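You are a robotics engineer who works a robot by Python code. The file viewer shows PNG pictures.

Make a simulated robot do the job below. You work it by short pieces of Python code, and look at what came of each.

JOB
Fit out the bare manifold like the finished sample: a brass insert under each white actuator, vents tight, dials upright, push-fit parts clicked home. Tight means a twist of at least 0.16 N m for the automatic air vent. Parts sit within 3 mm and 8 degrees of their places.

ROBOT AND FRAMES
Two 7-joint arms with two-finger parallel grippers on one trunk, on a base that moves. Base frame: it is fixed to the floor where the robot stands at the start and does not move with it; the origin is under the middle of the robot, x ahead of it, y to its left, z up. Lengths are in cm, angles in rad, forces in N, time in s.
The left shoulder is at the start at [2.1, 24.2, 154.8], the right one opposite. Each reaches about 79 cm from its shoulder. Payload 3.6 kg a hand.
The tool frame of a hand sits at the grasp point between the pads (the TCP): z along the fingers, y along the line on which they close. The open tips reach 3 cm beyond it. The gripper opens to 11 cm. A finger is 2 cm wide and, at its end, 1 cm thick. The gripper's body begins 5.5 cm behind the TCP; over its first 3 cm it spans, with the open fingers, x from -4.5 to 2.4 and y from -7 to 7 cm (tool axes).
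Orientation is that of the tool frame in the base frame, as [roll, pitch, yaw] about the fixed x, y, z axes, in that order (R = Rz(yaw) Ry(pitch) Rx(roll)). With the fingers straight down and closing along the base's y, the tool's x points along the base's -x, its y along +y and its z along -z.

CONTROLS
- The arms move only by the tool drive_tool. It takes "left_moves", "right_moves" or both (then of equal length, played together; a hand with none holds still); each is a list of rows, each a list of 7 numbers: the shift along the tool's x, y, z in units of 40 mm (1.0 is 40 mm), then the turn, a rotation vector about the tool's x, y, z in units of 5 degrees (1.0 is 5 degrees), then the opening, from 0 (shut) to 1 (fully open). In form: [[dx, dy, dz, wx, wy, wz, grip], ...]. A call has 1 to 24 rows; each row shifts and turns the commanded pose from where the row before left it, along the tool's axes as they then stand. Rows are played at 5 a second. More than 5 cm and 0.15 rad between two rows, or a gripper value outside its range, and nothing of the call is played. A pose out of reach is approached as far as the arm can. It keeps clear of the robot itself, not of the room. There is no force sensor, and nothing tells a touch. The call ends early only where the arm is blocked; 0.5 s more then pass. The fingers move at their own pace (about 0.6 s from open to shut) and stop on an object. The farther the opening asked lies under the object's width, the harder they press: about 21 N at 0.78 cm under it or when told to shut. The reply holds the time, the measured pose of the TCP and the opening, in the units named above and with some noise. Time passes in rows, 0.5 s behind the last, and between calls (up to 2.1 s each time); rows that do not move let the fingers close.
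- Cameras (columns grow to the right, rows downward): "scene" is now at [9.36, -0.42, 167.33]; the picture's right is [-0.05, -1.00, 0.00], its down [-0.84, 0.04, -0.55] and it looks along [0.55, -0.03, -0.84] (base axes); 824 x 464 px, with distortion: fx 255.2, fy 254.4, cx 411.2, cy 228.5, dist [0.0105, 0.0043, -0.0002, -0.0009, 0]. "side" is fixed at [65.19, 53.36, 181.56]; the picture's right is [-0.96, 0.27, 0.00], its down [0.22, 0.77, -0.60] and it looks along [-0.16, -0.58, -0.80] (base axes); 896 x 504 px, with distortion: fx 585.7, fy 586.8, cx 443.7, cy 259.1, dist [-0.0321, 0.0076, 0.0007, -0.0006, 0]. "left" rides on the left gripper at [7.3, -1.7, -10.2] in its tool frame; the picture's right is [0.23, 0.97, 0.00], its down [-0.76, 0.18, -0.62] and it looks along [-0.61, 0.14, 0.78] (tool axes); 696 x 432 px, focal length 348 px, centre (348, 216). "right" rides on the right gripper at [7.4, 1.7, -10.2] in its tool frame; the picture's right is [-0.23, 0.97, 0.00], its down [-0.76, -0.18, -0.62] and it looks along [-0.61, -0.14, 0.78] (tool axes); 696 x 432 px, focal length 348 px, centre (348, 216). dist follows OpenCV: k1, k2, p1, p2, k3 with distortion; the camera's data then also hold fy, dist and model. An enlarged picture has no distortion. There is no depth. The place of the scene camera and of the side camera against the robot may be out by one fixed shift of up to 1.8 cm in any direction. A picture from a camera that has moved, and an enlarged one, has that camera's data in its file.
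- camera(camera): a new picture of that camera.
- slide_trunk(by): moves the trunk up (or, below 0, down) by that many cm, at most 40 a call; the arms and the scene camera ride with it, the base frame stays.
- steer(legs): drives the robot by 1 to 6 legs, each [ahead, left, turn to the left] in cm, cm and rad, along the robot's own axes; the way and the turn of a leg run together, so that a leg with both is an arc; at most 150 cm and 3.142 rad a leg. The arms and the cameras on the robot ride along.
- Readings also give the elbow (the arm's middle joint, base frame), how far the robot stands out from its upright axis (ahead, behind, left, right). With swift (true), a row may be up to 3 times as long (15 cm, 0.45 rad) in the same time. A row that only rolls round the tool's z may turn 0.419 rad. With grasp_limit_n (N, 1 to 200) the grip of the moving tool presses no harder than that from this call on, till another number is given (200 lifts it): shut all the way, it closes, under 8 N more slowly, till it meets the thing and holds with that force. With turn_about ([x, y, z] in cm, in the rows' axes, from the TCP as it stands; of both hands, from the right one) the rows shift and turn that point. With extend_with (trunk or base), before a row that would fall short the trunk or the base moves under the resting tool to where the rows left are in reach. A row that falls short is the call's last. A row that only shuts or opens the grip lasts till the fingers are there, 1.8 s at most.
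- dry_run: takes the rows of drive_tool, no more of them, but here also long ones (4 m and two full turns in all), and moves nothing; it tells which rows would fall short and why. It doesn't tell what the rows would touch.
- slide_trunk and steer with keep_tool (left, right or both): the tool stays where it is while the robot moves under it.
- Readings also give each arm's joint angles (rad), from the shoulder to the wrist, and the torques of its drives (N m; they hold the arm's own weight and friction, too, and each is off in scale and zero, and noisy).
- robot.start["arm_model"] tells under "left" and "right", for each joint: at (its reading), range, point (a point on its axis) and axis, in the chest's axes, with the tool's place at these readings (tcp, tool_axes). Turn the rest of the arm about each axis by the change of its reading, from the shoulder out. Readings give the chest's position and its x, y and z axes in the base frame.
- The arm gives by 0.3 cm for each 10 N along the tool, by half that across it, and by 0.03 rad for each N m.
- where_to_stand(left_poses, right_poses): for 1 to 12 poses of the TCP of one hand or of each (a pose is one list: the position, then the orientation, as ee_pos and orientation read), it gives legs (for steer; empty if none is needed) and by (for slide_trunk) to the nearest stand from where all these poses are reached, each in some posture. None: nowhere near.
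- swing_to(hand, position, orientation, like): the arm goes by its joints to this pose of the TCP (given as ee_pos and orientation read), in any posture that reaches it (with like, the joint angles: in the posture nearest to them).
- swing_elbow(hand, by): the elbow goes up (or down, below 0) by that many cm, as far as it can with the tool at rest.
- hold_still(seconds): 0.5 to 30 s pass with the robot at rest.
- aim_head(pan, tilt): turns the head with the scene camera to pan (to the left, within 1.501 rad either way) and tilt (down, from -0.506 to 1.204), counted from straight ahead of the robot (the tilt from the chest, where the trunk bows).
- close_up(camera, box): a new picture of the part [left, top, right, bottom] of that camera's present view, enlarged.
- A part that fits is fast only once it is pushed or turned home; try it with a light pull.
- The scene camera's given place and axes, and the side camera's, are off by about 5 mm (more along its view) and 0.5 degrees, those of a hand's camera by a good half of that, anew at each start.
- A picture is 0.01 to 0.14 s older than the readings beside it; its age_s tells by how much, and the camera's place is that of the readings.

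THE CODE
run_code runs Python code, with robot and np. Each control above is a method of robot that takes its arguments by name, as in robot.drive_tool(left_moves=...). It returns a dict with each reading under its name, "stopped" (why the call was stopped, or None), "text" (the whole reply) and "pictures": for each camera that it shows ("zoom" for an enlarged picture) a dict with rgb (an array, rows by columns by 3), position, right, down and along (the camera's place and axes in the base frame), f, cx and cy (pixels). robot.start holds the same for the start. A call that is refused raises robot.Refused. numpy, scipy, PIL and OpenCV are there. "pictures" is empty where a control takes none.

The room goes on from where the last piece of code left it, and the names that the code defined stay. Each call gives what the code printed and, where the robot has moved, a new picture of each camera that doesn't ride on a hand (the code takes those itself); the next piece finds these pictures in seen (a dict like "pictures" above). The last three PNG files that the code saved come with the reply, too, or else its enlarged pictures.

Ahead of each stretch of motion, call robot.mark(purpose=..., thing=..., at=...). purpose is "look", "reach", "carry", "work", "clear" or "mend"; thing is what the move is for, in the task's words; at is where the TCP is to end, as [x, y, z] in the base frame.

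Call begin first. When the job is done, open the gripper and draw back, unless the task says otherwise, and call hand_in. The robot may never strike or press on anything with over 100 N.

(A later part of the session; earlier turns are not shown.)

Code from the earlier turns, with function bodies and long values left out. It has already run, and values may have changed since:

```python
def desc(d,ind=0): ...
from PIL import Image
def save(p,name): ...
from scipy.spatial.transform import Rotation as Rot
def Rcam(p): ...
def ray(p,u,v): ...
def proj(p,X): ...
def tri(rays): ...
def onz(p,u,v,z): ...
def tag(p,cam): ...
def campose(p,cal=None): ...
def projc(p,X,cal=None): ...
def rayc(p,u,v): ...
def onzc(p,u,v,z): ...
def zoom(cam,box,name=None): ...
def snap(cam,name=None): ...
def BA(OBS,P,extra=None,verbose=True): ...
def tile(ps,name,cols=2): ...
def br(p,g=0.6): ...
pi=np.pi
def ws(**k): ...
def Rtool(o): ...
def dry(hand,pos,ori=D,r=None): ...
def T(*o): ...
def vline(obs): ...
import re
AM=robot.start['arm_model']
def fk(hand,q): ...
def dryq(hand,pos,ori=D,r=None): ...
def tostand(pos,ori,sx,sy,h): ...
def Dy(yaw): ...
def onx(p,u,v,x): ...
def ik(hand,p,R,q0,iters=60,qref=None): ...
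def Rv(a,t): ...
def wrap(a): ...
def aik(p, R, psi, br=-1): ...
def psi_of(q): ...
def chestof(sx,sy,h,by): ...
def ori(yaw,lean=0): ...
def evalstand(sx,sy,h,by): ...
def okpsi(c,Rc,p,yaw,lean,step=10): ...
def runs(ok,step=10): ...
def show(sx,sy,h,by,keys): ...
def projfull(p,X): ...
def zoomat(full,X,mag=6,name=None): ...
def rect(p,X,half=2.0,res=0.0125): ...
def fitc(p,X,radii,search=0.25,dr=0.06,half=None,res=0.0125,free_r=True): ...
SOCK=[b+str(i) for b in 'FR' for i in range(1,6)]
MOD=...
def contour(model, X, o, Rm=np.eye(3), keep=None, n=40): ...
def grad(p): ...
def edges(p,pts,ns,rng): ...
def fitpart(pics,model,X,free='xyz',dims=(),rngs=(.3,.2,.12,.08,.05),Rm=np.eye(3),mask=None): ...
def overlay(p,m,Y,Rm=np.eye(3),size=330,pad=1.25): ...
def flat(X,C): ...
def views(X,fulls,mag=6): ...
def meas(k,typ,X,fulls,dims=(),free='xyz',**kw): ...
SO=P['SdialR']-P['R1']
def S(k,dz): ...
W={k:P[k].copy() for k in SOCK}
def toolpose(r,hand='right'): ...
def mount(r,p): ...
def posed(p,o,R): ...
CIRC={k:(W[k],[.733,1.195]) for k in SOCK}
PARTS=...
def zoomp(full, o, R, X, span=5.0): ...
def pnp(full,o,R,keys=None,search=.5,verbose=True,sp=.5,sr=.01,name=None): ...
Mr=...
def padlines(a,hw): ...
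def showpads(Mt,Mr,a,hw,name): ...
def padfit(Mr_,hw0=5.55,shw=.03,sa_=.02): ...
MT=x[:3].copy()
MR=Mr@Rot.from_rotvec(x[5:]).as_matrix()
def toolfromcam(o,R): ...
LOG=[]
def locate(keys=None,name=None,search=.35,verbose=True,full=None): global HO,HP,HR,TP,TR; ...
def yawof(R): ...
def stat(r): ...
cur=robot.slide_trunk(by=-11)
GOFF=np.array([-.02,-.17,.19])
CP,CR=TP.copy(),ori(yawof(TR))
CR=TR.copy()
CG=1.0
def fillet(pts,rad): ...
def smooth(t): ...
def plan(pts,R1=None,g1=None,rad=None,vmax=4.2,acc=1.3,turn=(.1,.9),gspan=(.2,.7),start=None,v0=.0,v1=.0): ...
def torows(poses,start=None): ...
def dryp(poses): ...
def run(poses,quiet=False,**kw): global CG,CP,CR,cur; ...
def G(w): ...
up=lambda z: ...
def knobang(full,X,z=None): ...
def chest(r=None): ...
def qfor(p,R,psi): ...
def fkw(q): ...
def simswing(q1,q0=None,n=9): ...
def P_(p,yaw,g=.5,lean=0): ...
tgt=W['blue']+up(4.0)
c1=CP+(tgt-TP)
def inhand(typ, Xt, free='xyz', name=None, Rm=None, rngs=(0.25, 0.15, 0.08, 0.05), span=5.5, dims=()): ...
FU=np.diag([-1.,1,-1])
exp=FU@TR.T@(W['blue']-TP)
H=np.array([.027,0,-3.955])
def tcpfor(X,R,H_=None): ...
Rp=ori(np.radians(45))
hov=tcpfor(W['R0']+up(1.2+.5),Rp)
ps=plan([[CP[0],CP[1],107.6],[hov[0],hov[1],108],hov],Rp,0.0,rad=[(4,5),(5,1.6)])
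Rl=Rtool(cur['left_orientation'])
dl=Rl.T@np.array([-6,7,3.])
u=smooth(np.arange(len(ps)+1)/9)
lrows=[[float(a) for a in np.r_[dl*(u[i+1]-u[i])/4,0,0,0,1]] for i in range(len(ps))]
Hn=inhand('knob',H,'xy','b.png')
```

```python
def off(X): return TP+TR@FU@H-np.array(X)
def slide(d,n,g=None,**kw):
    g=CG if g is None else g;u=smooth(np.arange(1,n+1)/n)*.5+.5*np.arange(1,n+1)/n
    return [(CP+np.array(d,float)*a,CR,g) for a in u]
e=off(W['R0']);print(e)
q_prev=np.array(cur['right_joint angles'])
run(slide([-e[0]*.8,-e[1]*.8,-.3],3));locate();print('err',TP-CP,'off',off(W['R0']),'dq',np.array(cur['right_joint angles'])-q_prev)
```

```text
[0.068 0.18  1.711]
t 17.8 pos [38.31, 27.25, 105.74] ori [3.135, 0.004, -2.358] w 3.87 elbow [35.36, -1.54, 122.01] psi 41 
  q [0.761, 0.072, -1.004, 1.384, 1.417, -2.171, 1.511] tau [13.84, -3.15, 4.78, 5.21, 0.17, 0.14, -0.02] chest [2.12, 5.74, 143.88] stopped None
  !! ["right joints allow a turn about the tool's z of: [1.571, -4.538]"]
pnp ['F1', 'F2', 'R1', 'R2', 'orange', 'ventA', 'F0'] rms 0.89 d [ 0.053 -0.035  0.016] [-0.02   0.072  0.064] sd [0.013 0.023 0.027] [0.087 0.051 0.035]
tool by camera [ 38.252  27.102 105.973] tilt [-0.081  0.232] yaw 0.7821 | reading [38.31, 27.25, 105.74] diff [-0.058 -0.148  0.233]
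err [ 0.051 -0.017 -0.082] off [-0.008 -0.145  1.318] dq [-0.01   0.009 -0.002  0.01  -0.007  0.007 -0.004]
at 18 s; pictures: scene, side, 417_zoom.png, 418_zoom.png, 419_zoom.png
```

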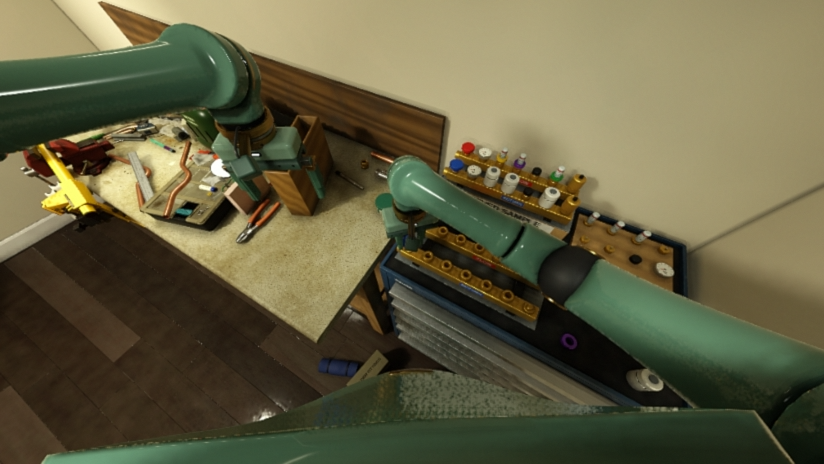

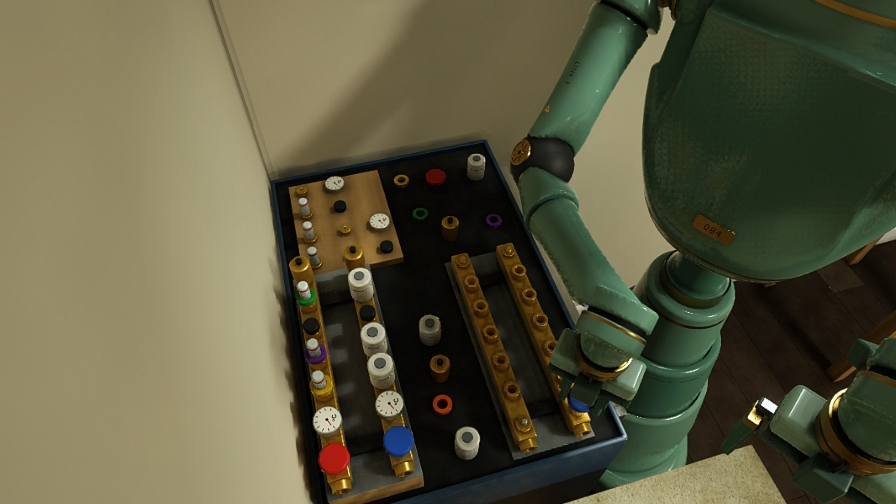

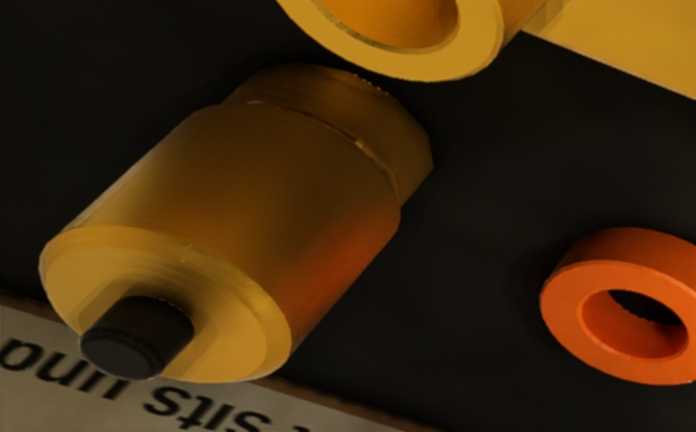

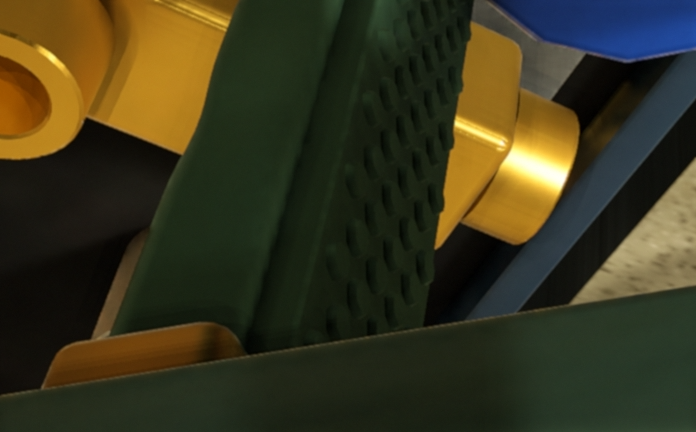

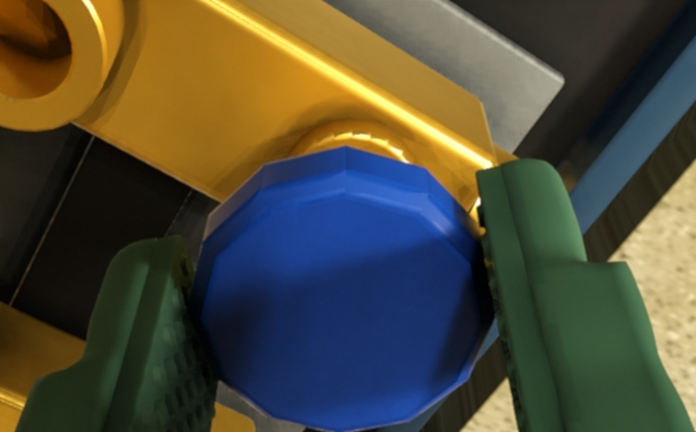

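```python
HELD=None
def visible(X,r,t,Rt):
    w=cur['right_grip_width']/2;a=np.linspace(0,2*pi,12,endpoint=False);pts=np.array(X)+np.c_[r*np.cos(a),r*np.sin(a),0*a]
    pts=(pts-t)@Rt@FU;o=FU@MT;d=o-pts;ok=np.ones(len(pts),bool)
    for u in np.linspace(0,.9,120):
        s=pts+d*u;ok&=~((np.abs(s[:,0])<1.1)&(np.abs(s[:,1])>w)&(np.abs(s[:,1])<w+1.5)&(s[:,2]>-3.05));ok&=~((s[:,2]>5.4)&(s[:,0]>-2.4)&(np.abs(s[:,1])<6))
        if HELD:
            for rr,z0,z1,f in MOD[HELD]: ok&=~((np.hypot(s[:,0]-H[0],s[:,1]-H[1])<rr)&(s[:,2]>H[2]+z0)&(s[:,2]<H[2]+z1))
    return ok.mean()
def locate(keys=None,name=None,search=.35,verbose=True,full=None):
    global HP,HO,HR,TP,TR
    HP=snap('right');Rt=Rcam(HP)@Mr.T;t=np.array(HP['position'])-Rt@np.array([7.38,1.7,-10.2])+GOFF
    if keys is None:
        keys=[k for k,(X,r) in CIRC.items() if visible(X,max(r),t,Rt)>.7]+[k for k,(X,m) in PARTS.items() if visible(X+up(MOD[m][0][2]*.7),MOD[m][0][0],t,Rt)>.7]
    o,R,obs=pnp(HP,t+Rt@MT,Rt@DR@MR,keys,search=search,verbose=verbose,sp=.1,sr=.0018,name=name)
    HO,HR=o,R;TP,TR=toolfromcam(o,R)
    LOG.append(dict(cam=(np.array(HP['position']),Rcam(HP)),pnp=(o,R),n=len(obs),read=toolpose(cur),q=cur['right_joint angles']))
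    print('tool by camera',TP,'tilt',np.degrees(TR[:2,2]),'yaw %.4f'%yawof(TR),'| -reading',TP-cur['right_ee_pos'],'| -command',TP-CP)
    if full: save(HP,full)
    return obs
DR=np.eye(3);GOFF=np.array([-.04,-.17,.24]);HELD='knob'
locate();CP=CP+[.05,.01,-.075];e=off(W['R0']);print(e)
run(slide([-e[0],-e[1],-.05],2));locate(full='a.png');print('off',off(W['R0']))
```

```text
pnp ['F1', 'F2', 'R1', 'R2', 'orange', 'ventA'] rms 0.31 d [ 0.067 -0.034 -0.01 ] [0.007 0.092 0.053] sd [0.013 0.02  0.026] [0.075 0.048 0.034]
tool by camera [ 38.243  27.106 105.996] tilt [-0.101  0.258] yaw 0.7820 | -reading [-0.067 -0.144  0.256] | -command [ 0.043 -0.013 -0.059]
[-0.018 -0.139  1.341]
t 18.3 pos [38.24, 27.44, 105.76] ori [3.135, 0.003, -2.358] w 3.87 elbow [35.36, -1.52, 122.01] psi 41 
  q [0.763, 0.068, -1.004, 1.377, 1.414, -2.166, 1.508] tau [14.63, -4.06, 4.85, 4.96, 0.13, 0.14, 0.0] chest [2.13, 5.73, 143.88] stopped None
  !! ["right joints allow a turn about the tool's z of: [1.571, -4.538]"]
pnp ['F1', 'F2', 'R1', 'R2', 'orange', 'ventA'] rms 0.38 d [ 0.027 -0.115 -0.072] [-0.111  0.051 -0.199] sd [0.013 0.022 0.026] [0.083 0.048 0.036]
tool by camera [ 38.225  27.202 105.952] tilt [-0.146  0.295] yaw 0.7821 | -reading [-0.015 -0.238  0.192] | -command [-0.044 -0.066  0.022]
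off [-0.039 -0.041  1.297]
at 18 s; pictures: scene, side, a.png
```

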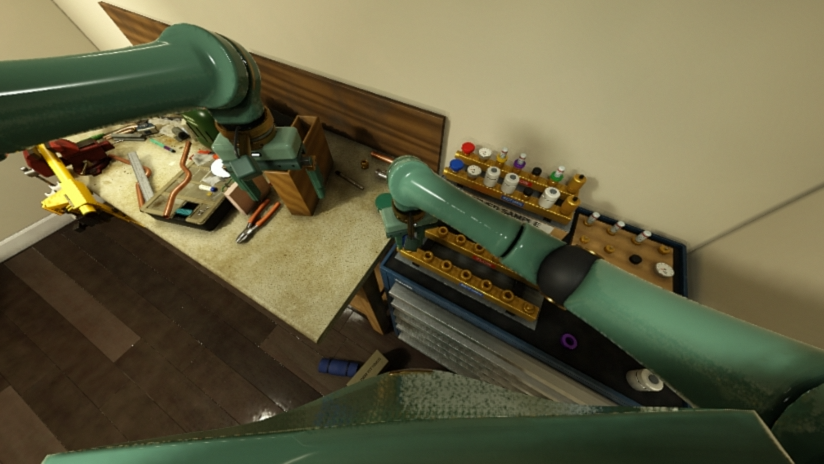

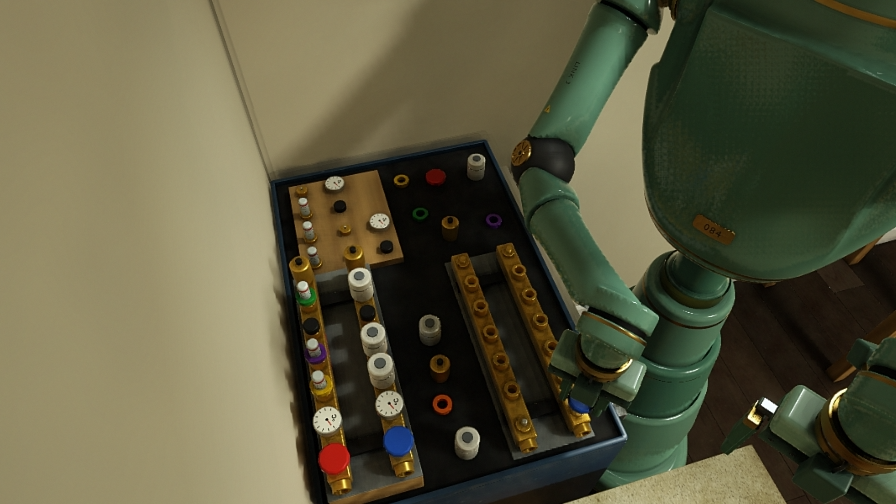

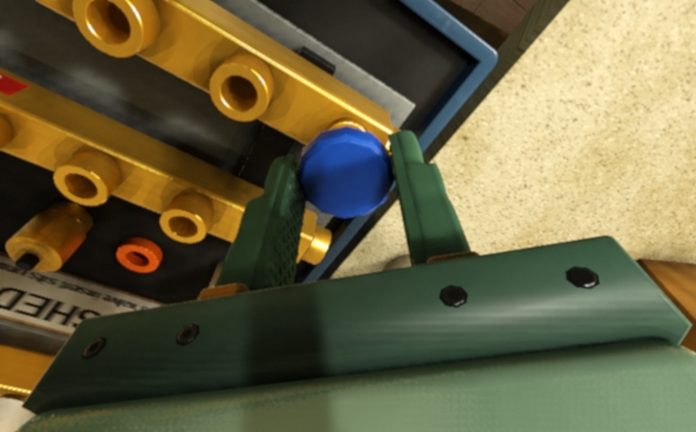

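```python
def force(r0,r1=None):
    r1=r1 or cur;q=np.array(r1['right_joint angles']);t,R,pts,ax=fk('right',q);c,Rc=chest(r1)
    J=np.cross(ax,t+3*R[:,2]-pts)/100;dt=np.array(r1['right_joint torques'])-np.array(r0['right_joint torques'])
    w=1/np.array([.5,.5,.4,.3,.12,.12,.1]);F=np.linalg.lstsq(J*w[:,None],dt*w,rcond=None)[0]
    return Rc@F   # force that the hand puts on things
ref=cur
run(slide([.02,.02,-.8],4));locate();print('off',off(W['R0']),'F',force(ref))
```

```text
t 19.4 pos [38.14, 27.53, 105.05] ori [3.135, 0.004, -2.358] w 3.87 elbow [35.02, -1.53, 121.67] psi 41 
  q [0.756, 0.065, -1.007, 1.36, 1.388, -2.138, 1.484] tau [12.45, -3.32, 4.02, 3.91, 0.19, 0.08, -0.01] chest [2.12, 5.73, 143.89] stopped None
  !! ["right joints allow a turn about the tool's z of: [1.571, -4.363]"]
pnp ['F1', 'F2', 'R1', 'R2', 'orange', 'ventA'] rms 0.30 d [-0.007 -0.044 -0.012] [-0.044  0.082 -0.113] sd [0.013 0.02  0.025] [0.075 0.047 0.034]
tool by camera [ 38.269  27.265 105.294] tilt [-0.054  0.322] yaw 0.7815 | -reading [ 0.129 -0.265  0.244] | -command [-0.02  -0.023  0.164]
off [0.011 0.024 0.639] F [-0.365 -0.606 -4.399]
at 19 s; pictures: scene, side, 442_zoom.png, 443_zoom.png, 444_zoom.png
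```

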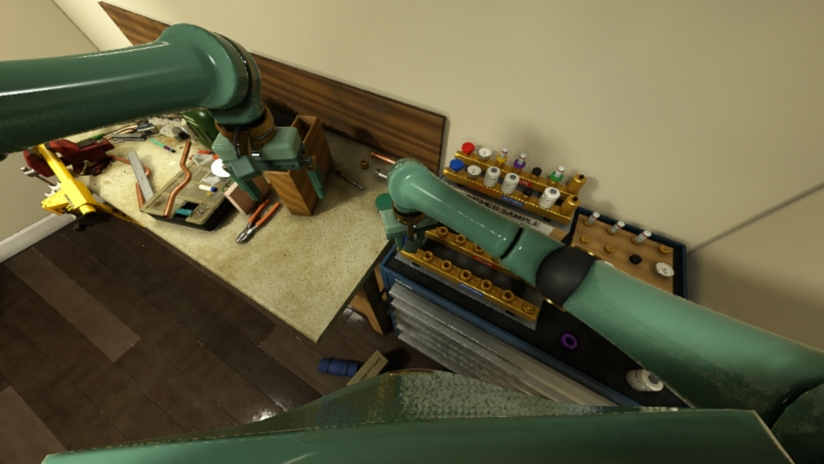

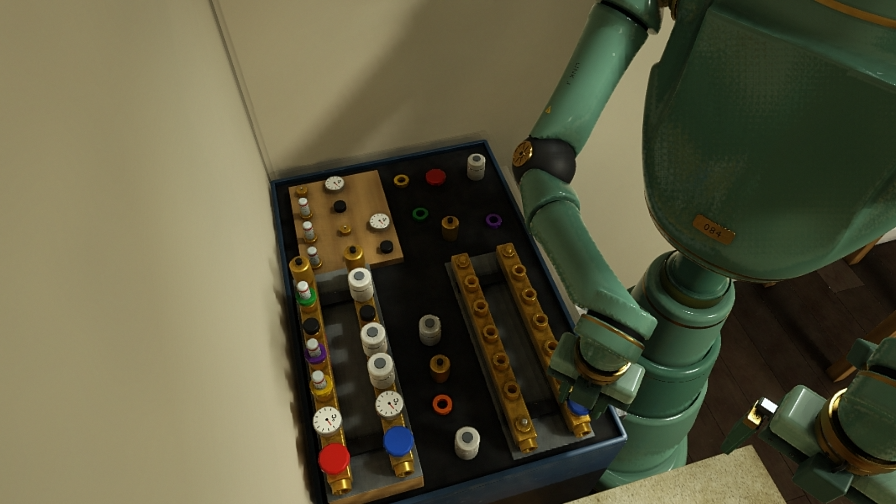

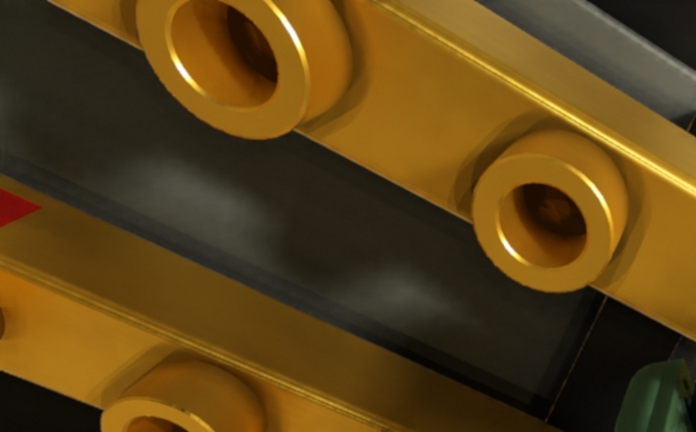

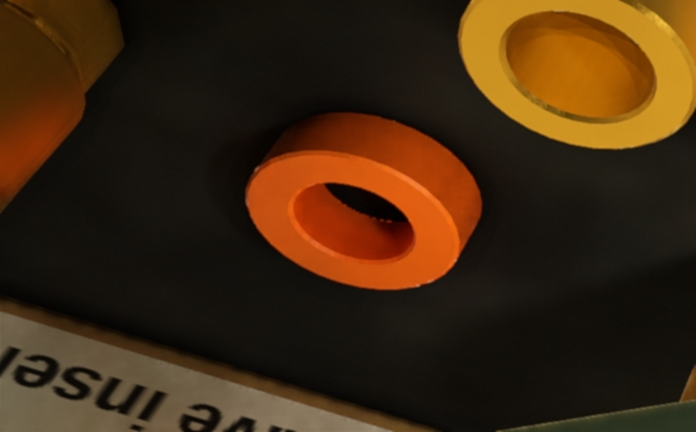

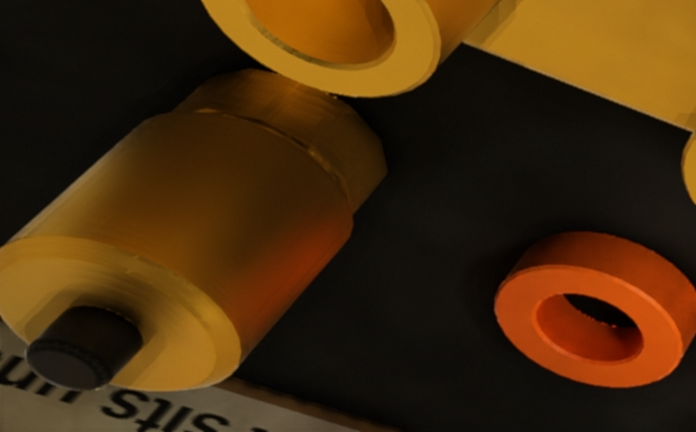

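```python
robot.mark(purpose='work',thing='blue knob',at=list(tcpfor(W['R0'],Rp)))
def cmdoff(X): return CP+CR@FU@H-np.array(X)
run(slide([0,0,-.55-cmdoff(W['R0'])[2]],5));locate(verbose=False);print('off',off(W['R0']),'F',force(ref))
Hn=inhand('knob',H,'z','b.png')
D1=snap('side');z=zoomat(D1,W['R0']+up(1.5),name='a.png')
```

```text
t 20.8 pos [38.28, 27.44, 104.32] ori [3.136, 0.006, -2.356] w 3.87 elbow [35.27, -1.28, 121.64] psi 41 
  q [0.75, 0.059, -1.011, 1.34, 1.363, -2.108, 1.459] tau [9.8, -3.07, 2.69, 2.87, 0.4, 0.34, 0.01] chest [2.06, 5.55, 143.91] stopped None
  !! ["right joints allow a turn about the tool's z of: [1.745, -4.363]"]
tool by camera [ 38.264  27.269 104.643] tilt [0.033 0.389] yaw 0.7823 | -reading [-0.016 -0.171  0.323] | -command [-0.025 -0.02   0.538]
off [ 0.012  0.032 -0.012] F [ -1.368   0.417 -10.583]
in hand (upright tool frame) [ 0.027  0.    -3.93 ] [0.45]
at 21 s; pictures: scene, side, b.png, a.png
```

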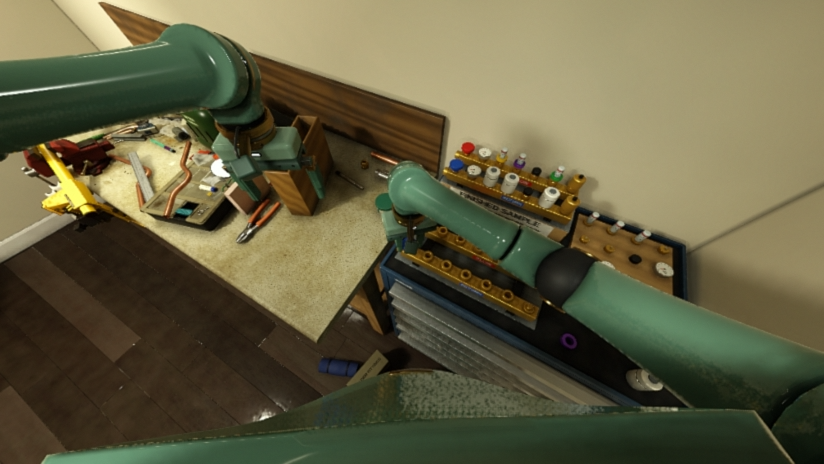

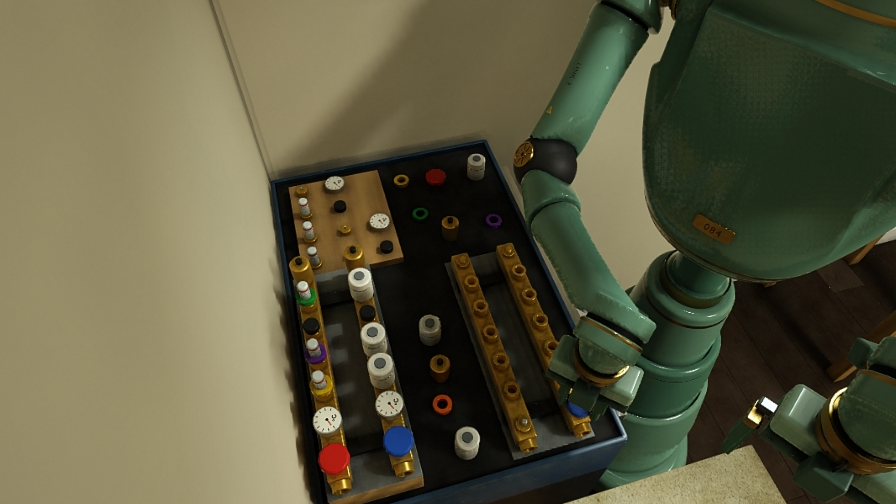

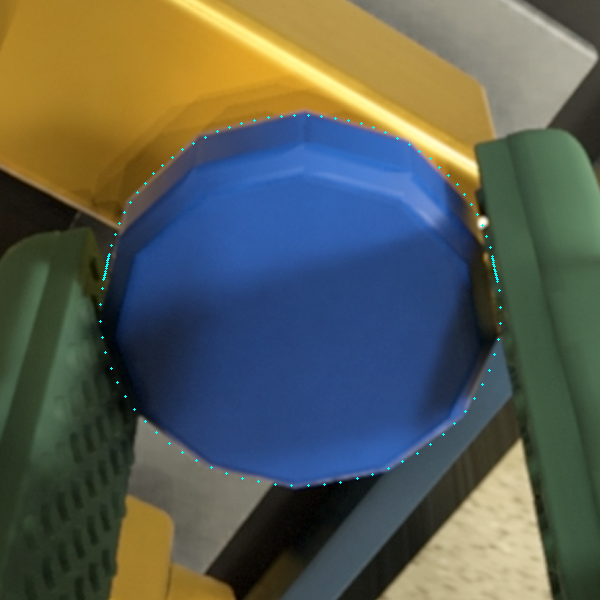

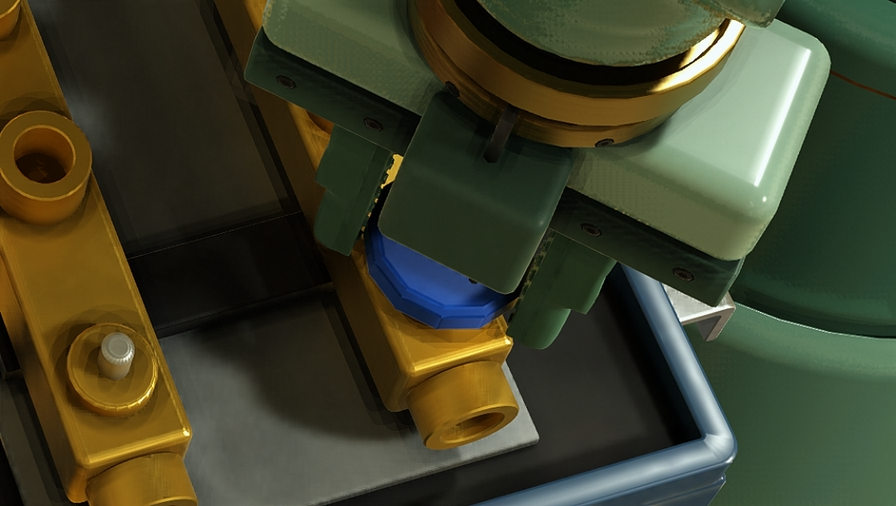

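```python
run(slide([0,0,.40-cmdoff(W['R0'])[2]],3));locate(verbose=False);print('off',off(W['R0']),'F',force(ref))
Hn=inhand('knob',H,'z','b.png')
```

```text
t 21.7 pos [38.3, 27.44, 104.37] ori [3.132, 0.0, -2.357] w 3.87 elbow [35.27, -1.28, 121.64] psi 41 
  q [0.75, 0.061, -1.009, 1.346, 1.375, -2.119, 1.466] tau [19.17, -4.82, 7.1, 7.03, -0.04, -0.14, 0.0] chest [2.28, 5.87, 143.87] stopped None
  !! ["right joints allow a turn about the tool's z of: [1.571, -4.363]"]
tool by camera [ 38.284  27.278 104.679] tilt [-0.263  0.148] yaw 0.7823 | -reading [-0.016 -0.162  0.309] | -command [-0.004 -0.01  -0.376]
off [0.012 0.025 0.024] F [ 0.971 -1.37  11.007]
in hand (upright tool frame) [ 0.027  0.    -3.934] [0.45]
at 22 s; pictures: scene, side, b.png
```

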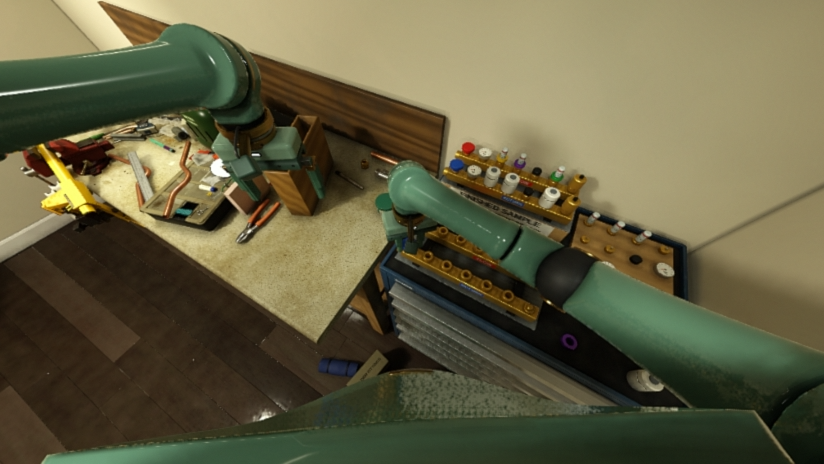

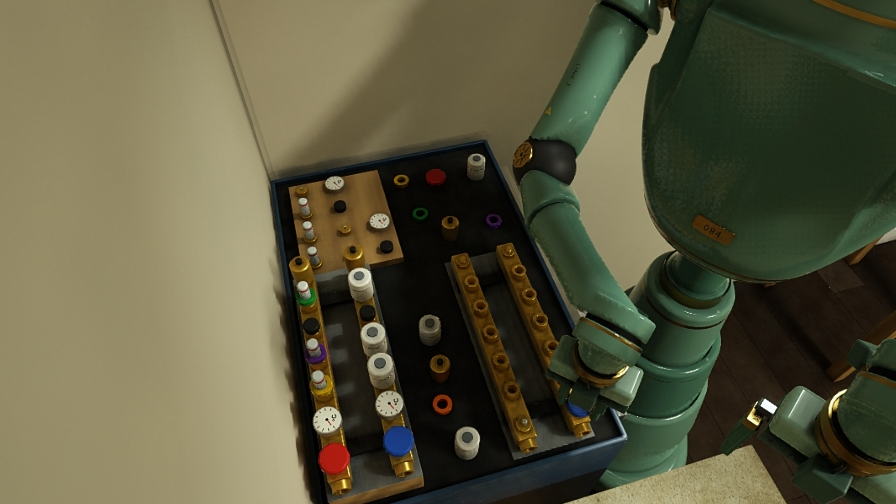

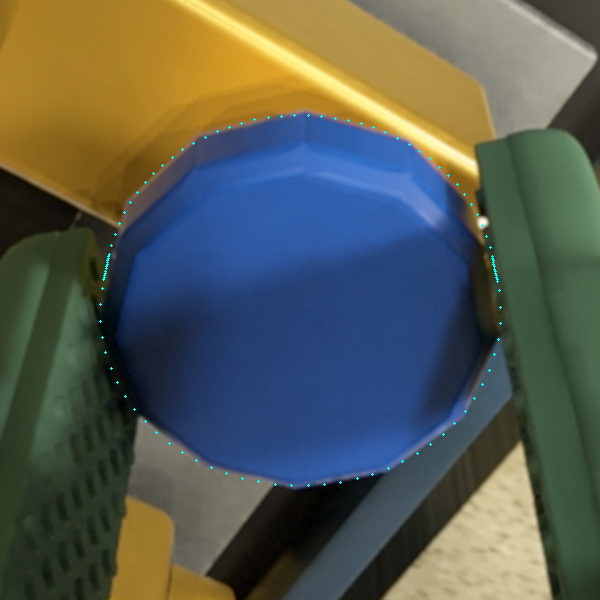

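```python
print(cur['left_joint angles'],cur['left_ee_pos'],cur['left_elbow'])
def simik(q0,poses,m0=.5,k=0.0,hand='right',sub=2,wts=None,trace=False):
    q=np.array(q0,float);c,Rc=chest();rg=np.array(AM[hand]['range']);out=[];Wi=np.diag(wts if wts is not None else np.ones(7))
    for p,R,g in poses:
        pc,Rr=Rc.T@(p-c),Rc.T@R
        for it in range(6):
            t,Rt,pts,ax=fk(hand,q);e=np.r_[pc-t,30*Rot.from_matrix(Rr@Rt.T).as_rotvec()];J=np.r_[np.cross(ax,t-pts).T,30*ax.T]
            Jp=Wi@J.T@np.linalg.inv(J@Wi@J.T+.05*np.eye(6));dq=Jp@e
            if it<4:
                gq=np.maximum(0,m0-(q-rg[:,0]))-np.maximum(0,m0-(rg[:,1]-q));dq+=(np.eye(7)-Jp@J)@gq*k
            q=np.clip(q+dq,rg[:,0],rg[:,1])
        out.append(q.copy())
    return np.array(out)
qa=np.array([0.281,0.12,0.199,1.532,0.906,-2.295,0.497]);qb=np.array([0.771,0.063,-1.002,1.374,1.424,-2.178,1.515])
carry1=ps if len(ps)==14 else None
pa=plan([[54.95,-1.9,107.6],[hov[0],hov[1],108],hov],Rp,0.0,rad=[(4,5),(5,1.6)],start=(np.array([54.955,-1.905,100.12]),ori(.695),0))
q0_=np.array([0.456,-0.195,0.372,1.723,0.899,-2.831,0.822])
pb=plan([W['blue']+up(9.9),W['blue']+up(6.4)],ori(np.radians(39.8)),G(5.2),rad=[3],turn=(.3,1),acc=.9,start=(np.array([53.647,2.864,109.178]),ori(.5612),1))
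for m0,k in ((0,0),(.5,.2),(.5,.6),(.6,.2),(.6,.6),(.8,.1),(.8,.3),(1.2,.05),(1.2,.15)):
    a=simik(qa,pa,m0,k)[-1];b=simik(q0_,pb,m0,k)[-1];print(m0,k,'psi %.0f %.0f'%(np.degrees(psi_of(a)),np.degrees(psi_of(b))))
```

```text
[1.58, 0.791, -1.625, 1.794, 2.133, -1.834, 1.583] [27.72, 47.45, 122.76] [0.59, 56.84, 143.66]
0 0 psi -13 2
0.5 0.2 psi -3 -1
0.5 0.6 psi 22 -2
0.6 0.2 psi 2 1
0.6 0.6 psi 48 4
0.8 0.1 psi 3 5
0.8 0.3 psi 59 10
1.2 0.05 psi 7 8
1.2 0.15 psi 73 20
at 22 s; pictures: none, as the robot has not moved
```

```python
qn=np.array(cur['right_joint angles'])
hov=W['dial1']+up(5.4);st_=(CP.copy(),CR,.5)
pr=plan([CP+up(3),hov+up(3.5),hov],ori(.785),rad=[(3,3),(4,3)])
for m0,k in ((0,0),(.55,.6),(.8,.25)):
    Q=simik(qn,pr,m0,k);print(m0,k,[int(np.degrees(psi_of(q))) for q in Q],fkw(Q[-1])[2],Q[-1])
ql=simik(qn,[(CP+up(2.6),CR,0)])[-1]
for psi in (20,30,40):
    s=qfor(W['dial1']+up(7),ori(.785),psi);print(psi,s);
simswing(qfor(W['dial1']+up(7),ori(.785),25)[0],ql,11)
```

```text
0 0 [40, 41, 42, 44, 46, 49, 51, 54, 57, 61, 64, 68, 72, 75, 75, 75, 74] [ 35.128 -33.539 128.238] [ 0.146  1.048 -0.32   1.539  1.563 -1.688  0.423]
0.55 0.6 [42, 44, 46, 48, 50, 52, 55, 58, 61, 65, 68, 72, 76, 80, 81, 80, 80] [ 35.938 -33.992 129.848] [ 0.198  1.109 -0.44   1.539  1.591 -1.606  0.422]
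0.8 0.25 [45, 50, 54, 58, 60, 62, 65, 68, 71, 75, 79, 83, 87, 90, 92, 92, 92] [ 37.786 -34.352 133.408] [ 0.412  1.227 -0.797  1.539  1.651 -1.422  0.413]
20 (array([ 0.184,  0.433,  0.398,  1.577,  1.276, -2.435,  0.337]), np.float64(0.42718382049739834), array([ 30.545, -21.701, 117.117]))
30 (array([ 0.139,  0.545,  0.291,  1.577,  1.362, -2.338,  0.391]), np.float64(0.5240295629779901), array([ 30.906, -24.76 , 118.416]))
40 (array([ 0.105,  0.661,  0.183,  1.577,  1.43 , -2.221,  0.425]), np.float64(0.6417824833494072), array([ 31.512, -27.543, 120.165]))
0.00 [ 38.289  27.292 107.654] tilt nan yaw 0.79 elbow [ 35.961  -1.288 122.64 ]
0.10 [ 40.913  25.251 107.267] tilt 3 yaw 0.79 elbow [ 35.8    -3.212 121.502]
0.20 [ 43.682  22.612 106.704] tilt 5 yaw 0.79 elbow [ 35.549  -5.235 120.469]
0.30 [ 46.471  19.357 106.017] tilt 7 yaw 0.79 elbow [ 35.206  -7.345 119.557]
0.40 [ 49.162  15.49  105.275] tilt 8 yaw 0.79 elbow [ 34.774  -9.53  118.783]
0.50 [ 51.649  11.04  104.565] tilt 8 yaw 0.79 elbow [ 34.257 -11.775 118.16 ]
0.60 [ 53.837   6.058 103.982] tilt 8 yaw 0.78 elbow [ 33.662 -14.063 117.702]
0.70 [ 55.653   0.62  103.622] tilt 7 yaw 0.78 elbow [ 32.997 -16.375 117.422]
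0.80 [ 57.041  -5.182 103.578] tilt 5 yaw 0.78 elbow [ 32.272 -18.691 117.326]
0.90 [ 57.966 -11.236 103.933] tilt 3 yaw 0.78 elbow [ 31.501 -20.992 117.42 ]
1.00 [ 58.414 -17.421 104.754] tilt nan yaw 0.79 elbow [ 30.696 -23.257 117.706]
at 22 s; pictures: none, as the robot has not moved
```

```python
HT={'act':(1.76,4.65),'vent':(1.56,4.95),'knob':(2.05,2.25),'cap':(1.2,1.22),'ins':(1.05,1.7),'meter':(1.2,4.32),'dial':(1.9,1.22),'ring':(1.5,.9)}
TYPE=dict(actA='act',actB='act',actC='act',ventA='vent',ventB='vent',blue='knob',red='knob',cap1='cap',cap2='cap',i1='ins',i2='ins',i3='ins',m1='meter',m2='meter',m3='meter',dial1='dial',dial2='dial',green='ring',yellow='ring',purple='ring',orange='ring')
NOW={k:W[k].copy() for k in TYPE};NOW['blue']=W['R0'].copy()
def obstacles(skip=()):
    cy=[(k,*NOW[k][:2],HT[TYPE[k]][0],NOW[k][2]+HT[TYPE[k]][1]) for k in TYPE if k not in skip]
    cy+=[(k,*W[k][:2],1.2,101.7) for k in SOCK]+[(k,*W[k][:2],.5,101.9) for k in('F0','R0','F6','R6')]
    for b in 'FR':
        for i in range(7): cy.append(('S'+b+str(i),*(W[b+str(i)][:2]+SO[:2]),2.05 if i<2 else 1.76,108.1 if i in(0,1,4) else 111.1))
    bx=[('sbase',61.2,77,-6.8,31,101.9),('sbar',63,75,-4.7,31.5,105.5),('tray',55.9,74,-32.1,-8.8,97.75),('barF',45,48.3,-4.7,31,100.3),('barR',36.6,39.9,-4.7,31,100.3),('mat',31,77.5,-37,33,96.1)]
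    return cy,bx
def handpts(t,R,w,held=None,H_=None):
    L=[]
    for s in(-1,1):
        for x in(-1,1):
            L+=[(x,s*w/2,3,0),(x,s*(w/2+1),3,0),(x,s*(w/2+1),1.5,0),(x,s*(w/2+1.6),.6,0),(x,s*w/2,0,0),(x,s*(w/2+1.6),-2.5,0),(x,s*(w/2+1.7),-5,0)]
        L+=[(0,s*(w/2+1),3,0),(0,s*w/2,3,0)]
        for x in(-2.4,2.4): L+=[(x,s*6,-5.5,0),(x,s*3,-5.5,0),(x,s*6.2,-11,0)]
        L+=[(-4.5,s*2,-5.5,0),(-4.5,s*2,-11,0)]
    L+=[(8,1.8,-11.2,2.8),(0,0,-19,6),(0,0,-14,4.6)]
    L=np.array(L,float);pts=np.c_[L[:,:3]@R.T+t,L[:,3]]
    if held:
        a=np.linspace(0,2*pi,8,endpoint=False);r_,z_=held;b=t+R@FU@H_
        pts=np.vstack([pts,np.c_[b[0]+r_*np.cos(a),b[1]+r_*np.sin(a),b[2]+z_+0*a,0*a]])
    return pts
def clear(qs,ws,skip=(),held=None,H_=None):
    cy,bx=obstacles(skip);out={}
    for i,(q,w) in enumerate(zip(qs,ws)):
        t,R,e=fkw(q);wr=t-19*R[:,2];pts=handpts(t,R,w,held,H_)
        pts=np.vstack([pts,[np.r_[e,7.2]]]+[[np.r_[e+(wr-e)*u,5.2]] for u in(.25,.5,.75)])
        def rec(n,d):
            j=d.argmin()
            if n not in out or d[j]<out[n][0]: out[n]=(round(float(d[j]),2),i,int(j))
        for n,x,y,r_,z in cy:
            a=np.hypot(pts[:,0]-x,pts[:,1]-y)-r_;b=pts[:,2]-z;rec(n,np.where((a>0)&(b>0),np.hypot(a,b),np.maximum(a,b))-pts[:,3])
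        for n,x0,x1,y0,y1,z in bx:
            d=np.c_[np.maximum(x0-pts[:,0],pts[:,0]-x1),np.maximum(y0-pts[:,1],pts[:,1]-y1),pts[:,2]-z];rec(n,np.linalg.norm(np.maximum(d,0),axis=1)+np.minimum(d.max(1),0)-pts[:,3])
        rec('wallR',pts[:,1]+37.3-pts[:,3]);rec('wallB',77.4-pts[:,0]-pts[:,3])
    s=sorted(out.items(),key=lambda a:a[1][0])[:5];print('  clearance',s);return s[0][1][0]
def dense(poses,n=3):
    out=[];p0,R0,g0=CP,CR,CG
    for p,R,g in poses:
        rv=Rot.from_matrix(R0.T@R).as_rotvec()
        for u in np.arange(1,n+1)/n: out.append((p0+(p-p0)*u,R0@Rot.from_rotvec(rv*u).as_matrix(),g0+(g-g0)*u))
        p0,R0,g0=p,R,g
    return out
def checkrows(poses,w=None,**kw):
    Q=simik(cur['right_joint angles'],poses,.55,.6);print('  psi',[int(np.degrees(psi_of(q))) for q in Q[::2]],'q end',Q[-1],'elbow',fkw(Q[-1])[2])
    Qd=np.vstack([a+(b-a)*u for a,b in zip(np.vstack([cur['right_joint angles'],Q[:-1]]),Q) for u in(1/3,2/3,1)])
    ws=[w or g*11 for p,R,g in poses for _ in range(3)];clear(Qd,ws,**kw);return Q
def checkswing(p,R,psi,w,q0=None,**kw):
    q0=np.array(cur['right_joint angles']) if q0 is None else q0;s=qfor(p,R,psi);qs=[q0+(s[0]-q0)*u for u in np.linspace(0,1,41)]
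    T_=np.array([fkw(q)[0] for q in qs]);print('  swing q',s[0],'margin %.2f'%s[1],'elbow',s[2],'lowest %.1f highest %.1f'%(T_[:,2].min(),T_[:,2].max()),'max tilt %.0f'%max(np.degrees(np.arccos(min(1,-fkw(q)[1][2,2]))) for q in qs))
    return s[0],clear(qs,[w]*41,**kw)
def swing(p,R,q):
    global CP,CR,cur
    cur=robot.swing_to(hand='right',position=[float(a) for a in np.array(p)-GOFF],orientation=[float(a) for a in Rot.from_matrix(R).as_euler('xyz')],like=[float(a) for a in q])
    CP,CR=np.array(p,float),R.copy();stat(cur)
    extra=[l for l in cur['text'].split('\n') if not re.match(r'(time_s|left|right|trunk tr|robot x|stands out|chest|head pan)',l)]
    if extra: print('  !!',extra)
def release(wopen,wnext,dz,dxy=(0,0)):
    # ease the pull, open a little, rise, and set the opening for the next part on the way
    base=CP+up(TP[2]-CP[2]);ps=[(base,CR,G(wopen))]
    ps+=plan([base+np.r_[dxy[0]*.0,dxy[1]*.0,dz*.6],base+np.r_[dxy,dz]],None,G(wnext),rad=[dz*.4],gspan=(.45,.95),start=(base,CR,G(wopen)),acc=1.3)
    return ps
GOFF=np.array([-.02,-.19,.27])
rel=release(4.9,4.9,4.8);Q=checkrows(rel,skip=['blue'])
pre=W['dial1']+up(8.0);q1,c=checkswing(pre,ori(.785),22,4.9,Q[-1])
```

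```text
psi [42, 46, 49] q end [ 0.878  0.116 -1.098  1.447  1.593 -2.209  1.638] elbow [ 38.191  -1.426 124.792]
  clearance [('barR', (1.38, 2, 24)), ('R1', (1.49, 2, 8)), ('R0', (1.86, 0, 15)), ('barF', (3.82, 2, 1)), ('F0', (5.02, 3, 1))]
  swing q [ 0.179  0.462  0.379  1.599  1.345 -2.475  0.399] margin 0.39 elbow [ 30.824 -22.462 117.513] lowest 105.4 highest 109.6 max tilt 9
  clearance [('SR6', (0.01, 30, 16)), ('sbase', (0.54, 33, 1)), ('SR5', (1.17, 26, 16)), ('sbar', (2.01, 31, 3)), ('actA', (2.52, 24, 14))]
at 22 s; pictures: none, as the robot has not moved
```

```python
import io,contextlib
def quiet(f,*a,**k):
    with contextlib.redirect_stdout(io.StringIO()): return f(*a,**k)
def bestswing(X,R,psi,w,zs0,zs1,back=(0,),need=1.5,skip=(),dxy=(0,0)):
    best=None
    for dz in zs0:
        ql=simik(cur['right_joint angles'],release(w,w,dz,dxy),.55,.6)[-1]
        for z1 in zs1:
            for b in back:
                p=np.array([X[0]-b,X[1],z1]);s=qfor(p,R,psi)
                if s is None or s[1]<.15: continue
                q,c=quiet(checkswing,p,R,psi,w,ql,skip=skip);cost=dz+z1+.7*b
                if c>=need and (best is None or cost<best[0]): best=(cost,dz,p,c)
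    print('best',best);return best
for psi in (22,32):
    bestswing(W['dial1'],ori(.785),psi,4.9,(4,5.5,7),(105,106.5,108,109.5),(0,2,4))
```

```text
best (111.8, 4, array([ 54.401, -17.43 , 105.   ]), 1.54)
best (113.4, 4, array([ 56.401, -17.43 , 108.   ]), 1.68)
at 22 s; pictures: none, as the robot has not moved
```

```python
robot.mark(purpose='clear',thing='blue knob',at=list(TP+up(4.6)))
run(release(4.9,4.9,4.6));HELD=None
pre=np.array([54.4,-17.43,105.6]);q1,c=checkswing(pre,ori(.785),22,4.9)
assert c>1.2
robot.mark(purpose='reach',thing='dial',at=list(W['dial1']+up(3.15)))
swing(pre,ori(.785),q1);locate(full='a.png');
```

```text
t 23.0 pos [38.05, 27.49, 109.02] ori [3.137, 0.001, -2.352] w 4.88 elbow [36.84, -1.26, 123.3] psi 42 
  q [0.812, 0.077, -1.002, 1.443, 1.548, -2.295, 1.63] tau [14.68, -3.71, 5.04, 4.37, 0.26, 0.05, 0.02] chest [2.15, 5.68, 143.87] stopped None
  !! ["right joints allow a turn about the tool's z of: [1.396, -4.538]"]
  swing q [ 0.064  0.407  0.419  1.767  1.418 -2.571  0.501] margin 0.29 elbow [ 27.307 -23.108 116.135] lowest 104.9 highest 109.4 max tilt 11
  clearance [('actA', (1.62, 24, 1)), ('F4', (1.71, 25, 32)), ('F3', (2.04, 22, 31)), ('F5', (2.22, 29, 32)), ('F2', (2.67, 15, 15))]
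t 25.5 pos [54.43, -17.24, 105.32] ori [3.141, 0.0, -2.356] w 4.88 elbow [27.68, -24.57, 116.36] psi 26 
  q [0.04, 0.463, 0.382, 1.768, 1.454, -2.525, 0.522] tau [6.99, 9.02, 3.48, 5.49, 0.12, 0.13, 0.04] chest [2.15, 5.76, 143.7] stopped None
pnp ['green', 'dial1', 'dial2', 'ventB', 'cap1', 'cap2', 'i3', 'm3'] rms 0.65 d [-0.138 -0.006 -0.121] [-0.06   0.039  0.023] sd [0.023 0.027 0.022] [0.074 0.072 0.033]
tool by camera [ 54.387 -17.535 105.5  ] tilt [ 0.103 -0.012] yaw 0.7864 | -reading [-0.043 -0.295  0.18 ] | -command [-0.013 -0.105 -0.1  ]
at 26 s; pictures: scene, side, a.png
```

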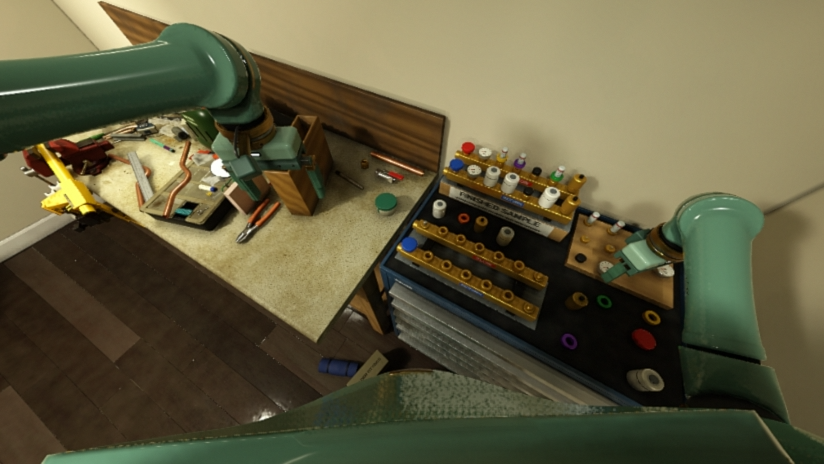

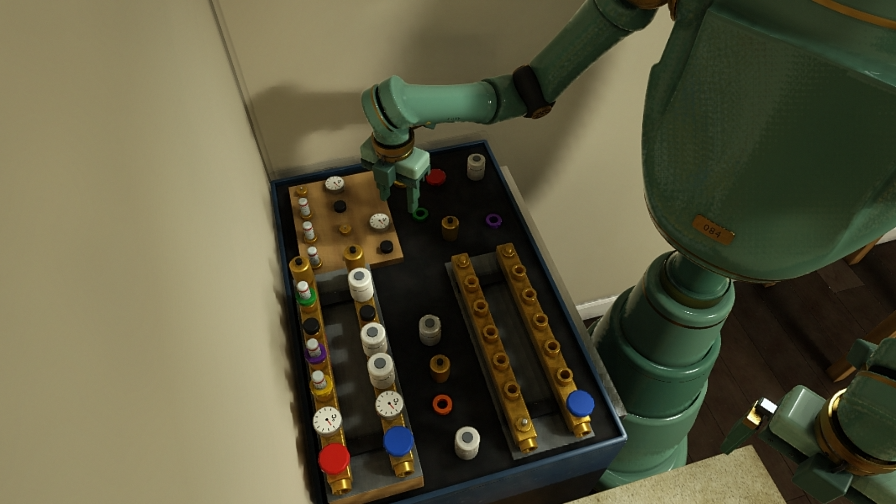

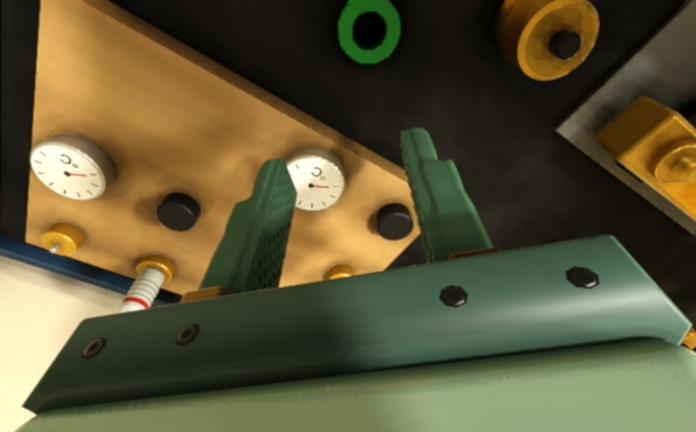

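```python
CP=TP.copy();tgt=W['dial1']+up(3.17)
ps=plan([[tgt[0],tgt[1],104.4],tgt],rad=[(3,2)],acc=1.0);ps+=[ps[-1]]
Q=checkrows(ps,skip=['dial1'])
run(ps);locate(full='a.png');print('to target',TP-tgt)
```

```text
psi [35, 35, 34, 34] q end [ 0.12   0.566  0.215  1.479  1.254 -2.116  0.272] elbow [ 30.621 -25.429 118.412]
  clearance [('tray', (0.16, 20, 1)), ('mat', (1.81, 20, 1)), ('cap1', (2.14, 20, 25)), ('wallR', (2.6, 2, 51)), ('i2', (2.72, 20, 1))]
t 27.3 pos [58.46, -16.99, 100.66] ori [3.141, -0.001, -2.356] w 4.88 elbow [30.48, -22.99, 117.03] psi 27 
  q [0.154, 0.482, 0.297, 1.477, 1.185, -2.187, 0.234] tau [9.29, 8.89, 3.46, 5.48, 0.2, -0.01, 0.05] chest [2.13, 5.75, 143.7] stopped None
  !! ["right joints allow a turn about the tool's z of: [4.538, -3.316]"]
pnp ['dial1', 'cap2', 'm3'] rms 0.36 d [-0.107 -0.108 -0.12 ] [-0.025  0.01   0.014] sd [0.022 0.03  0.038] [0.1   0.09  0.072]
tool by camera [ 58.443 -17.252 100.939] tilt [-0.021  0.018] yaw 0.7847 | -reading [-0.017 -0.262  0.279] | -command [0.041 0.177 0.029]
to target [0.041 0.177 0.029]
at 27 s; pictures: scene, side, a.png
```

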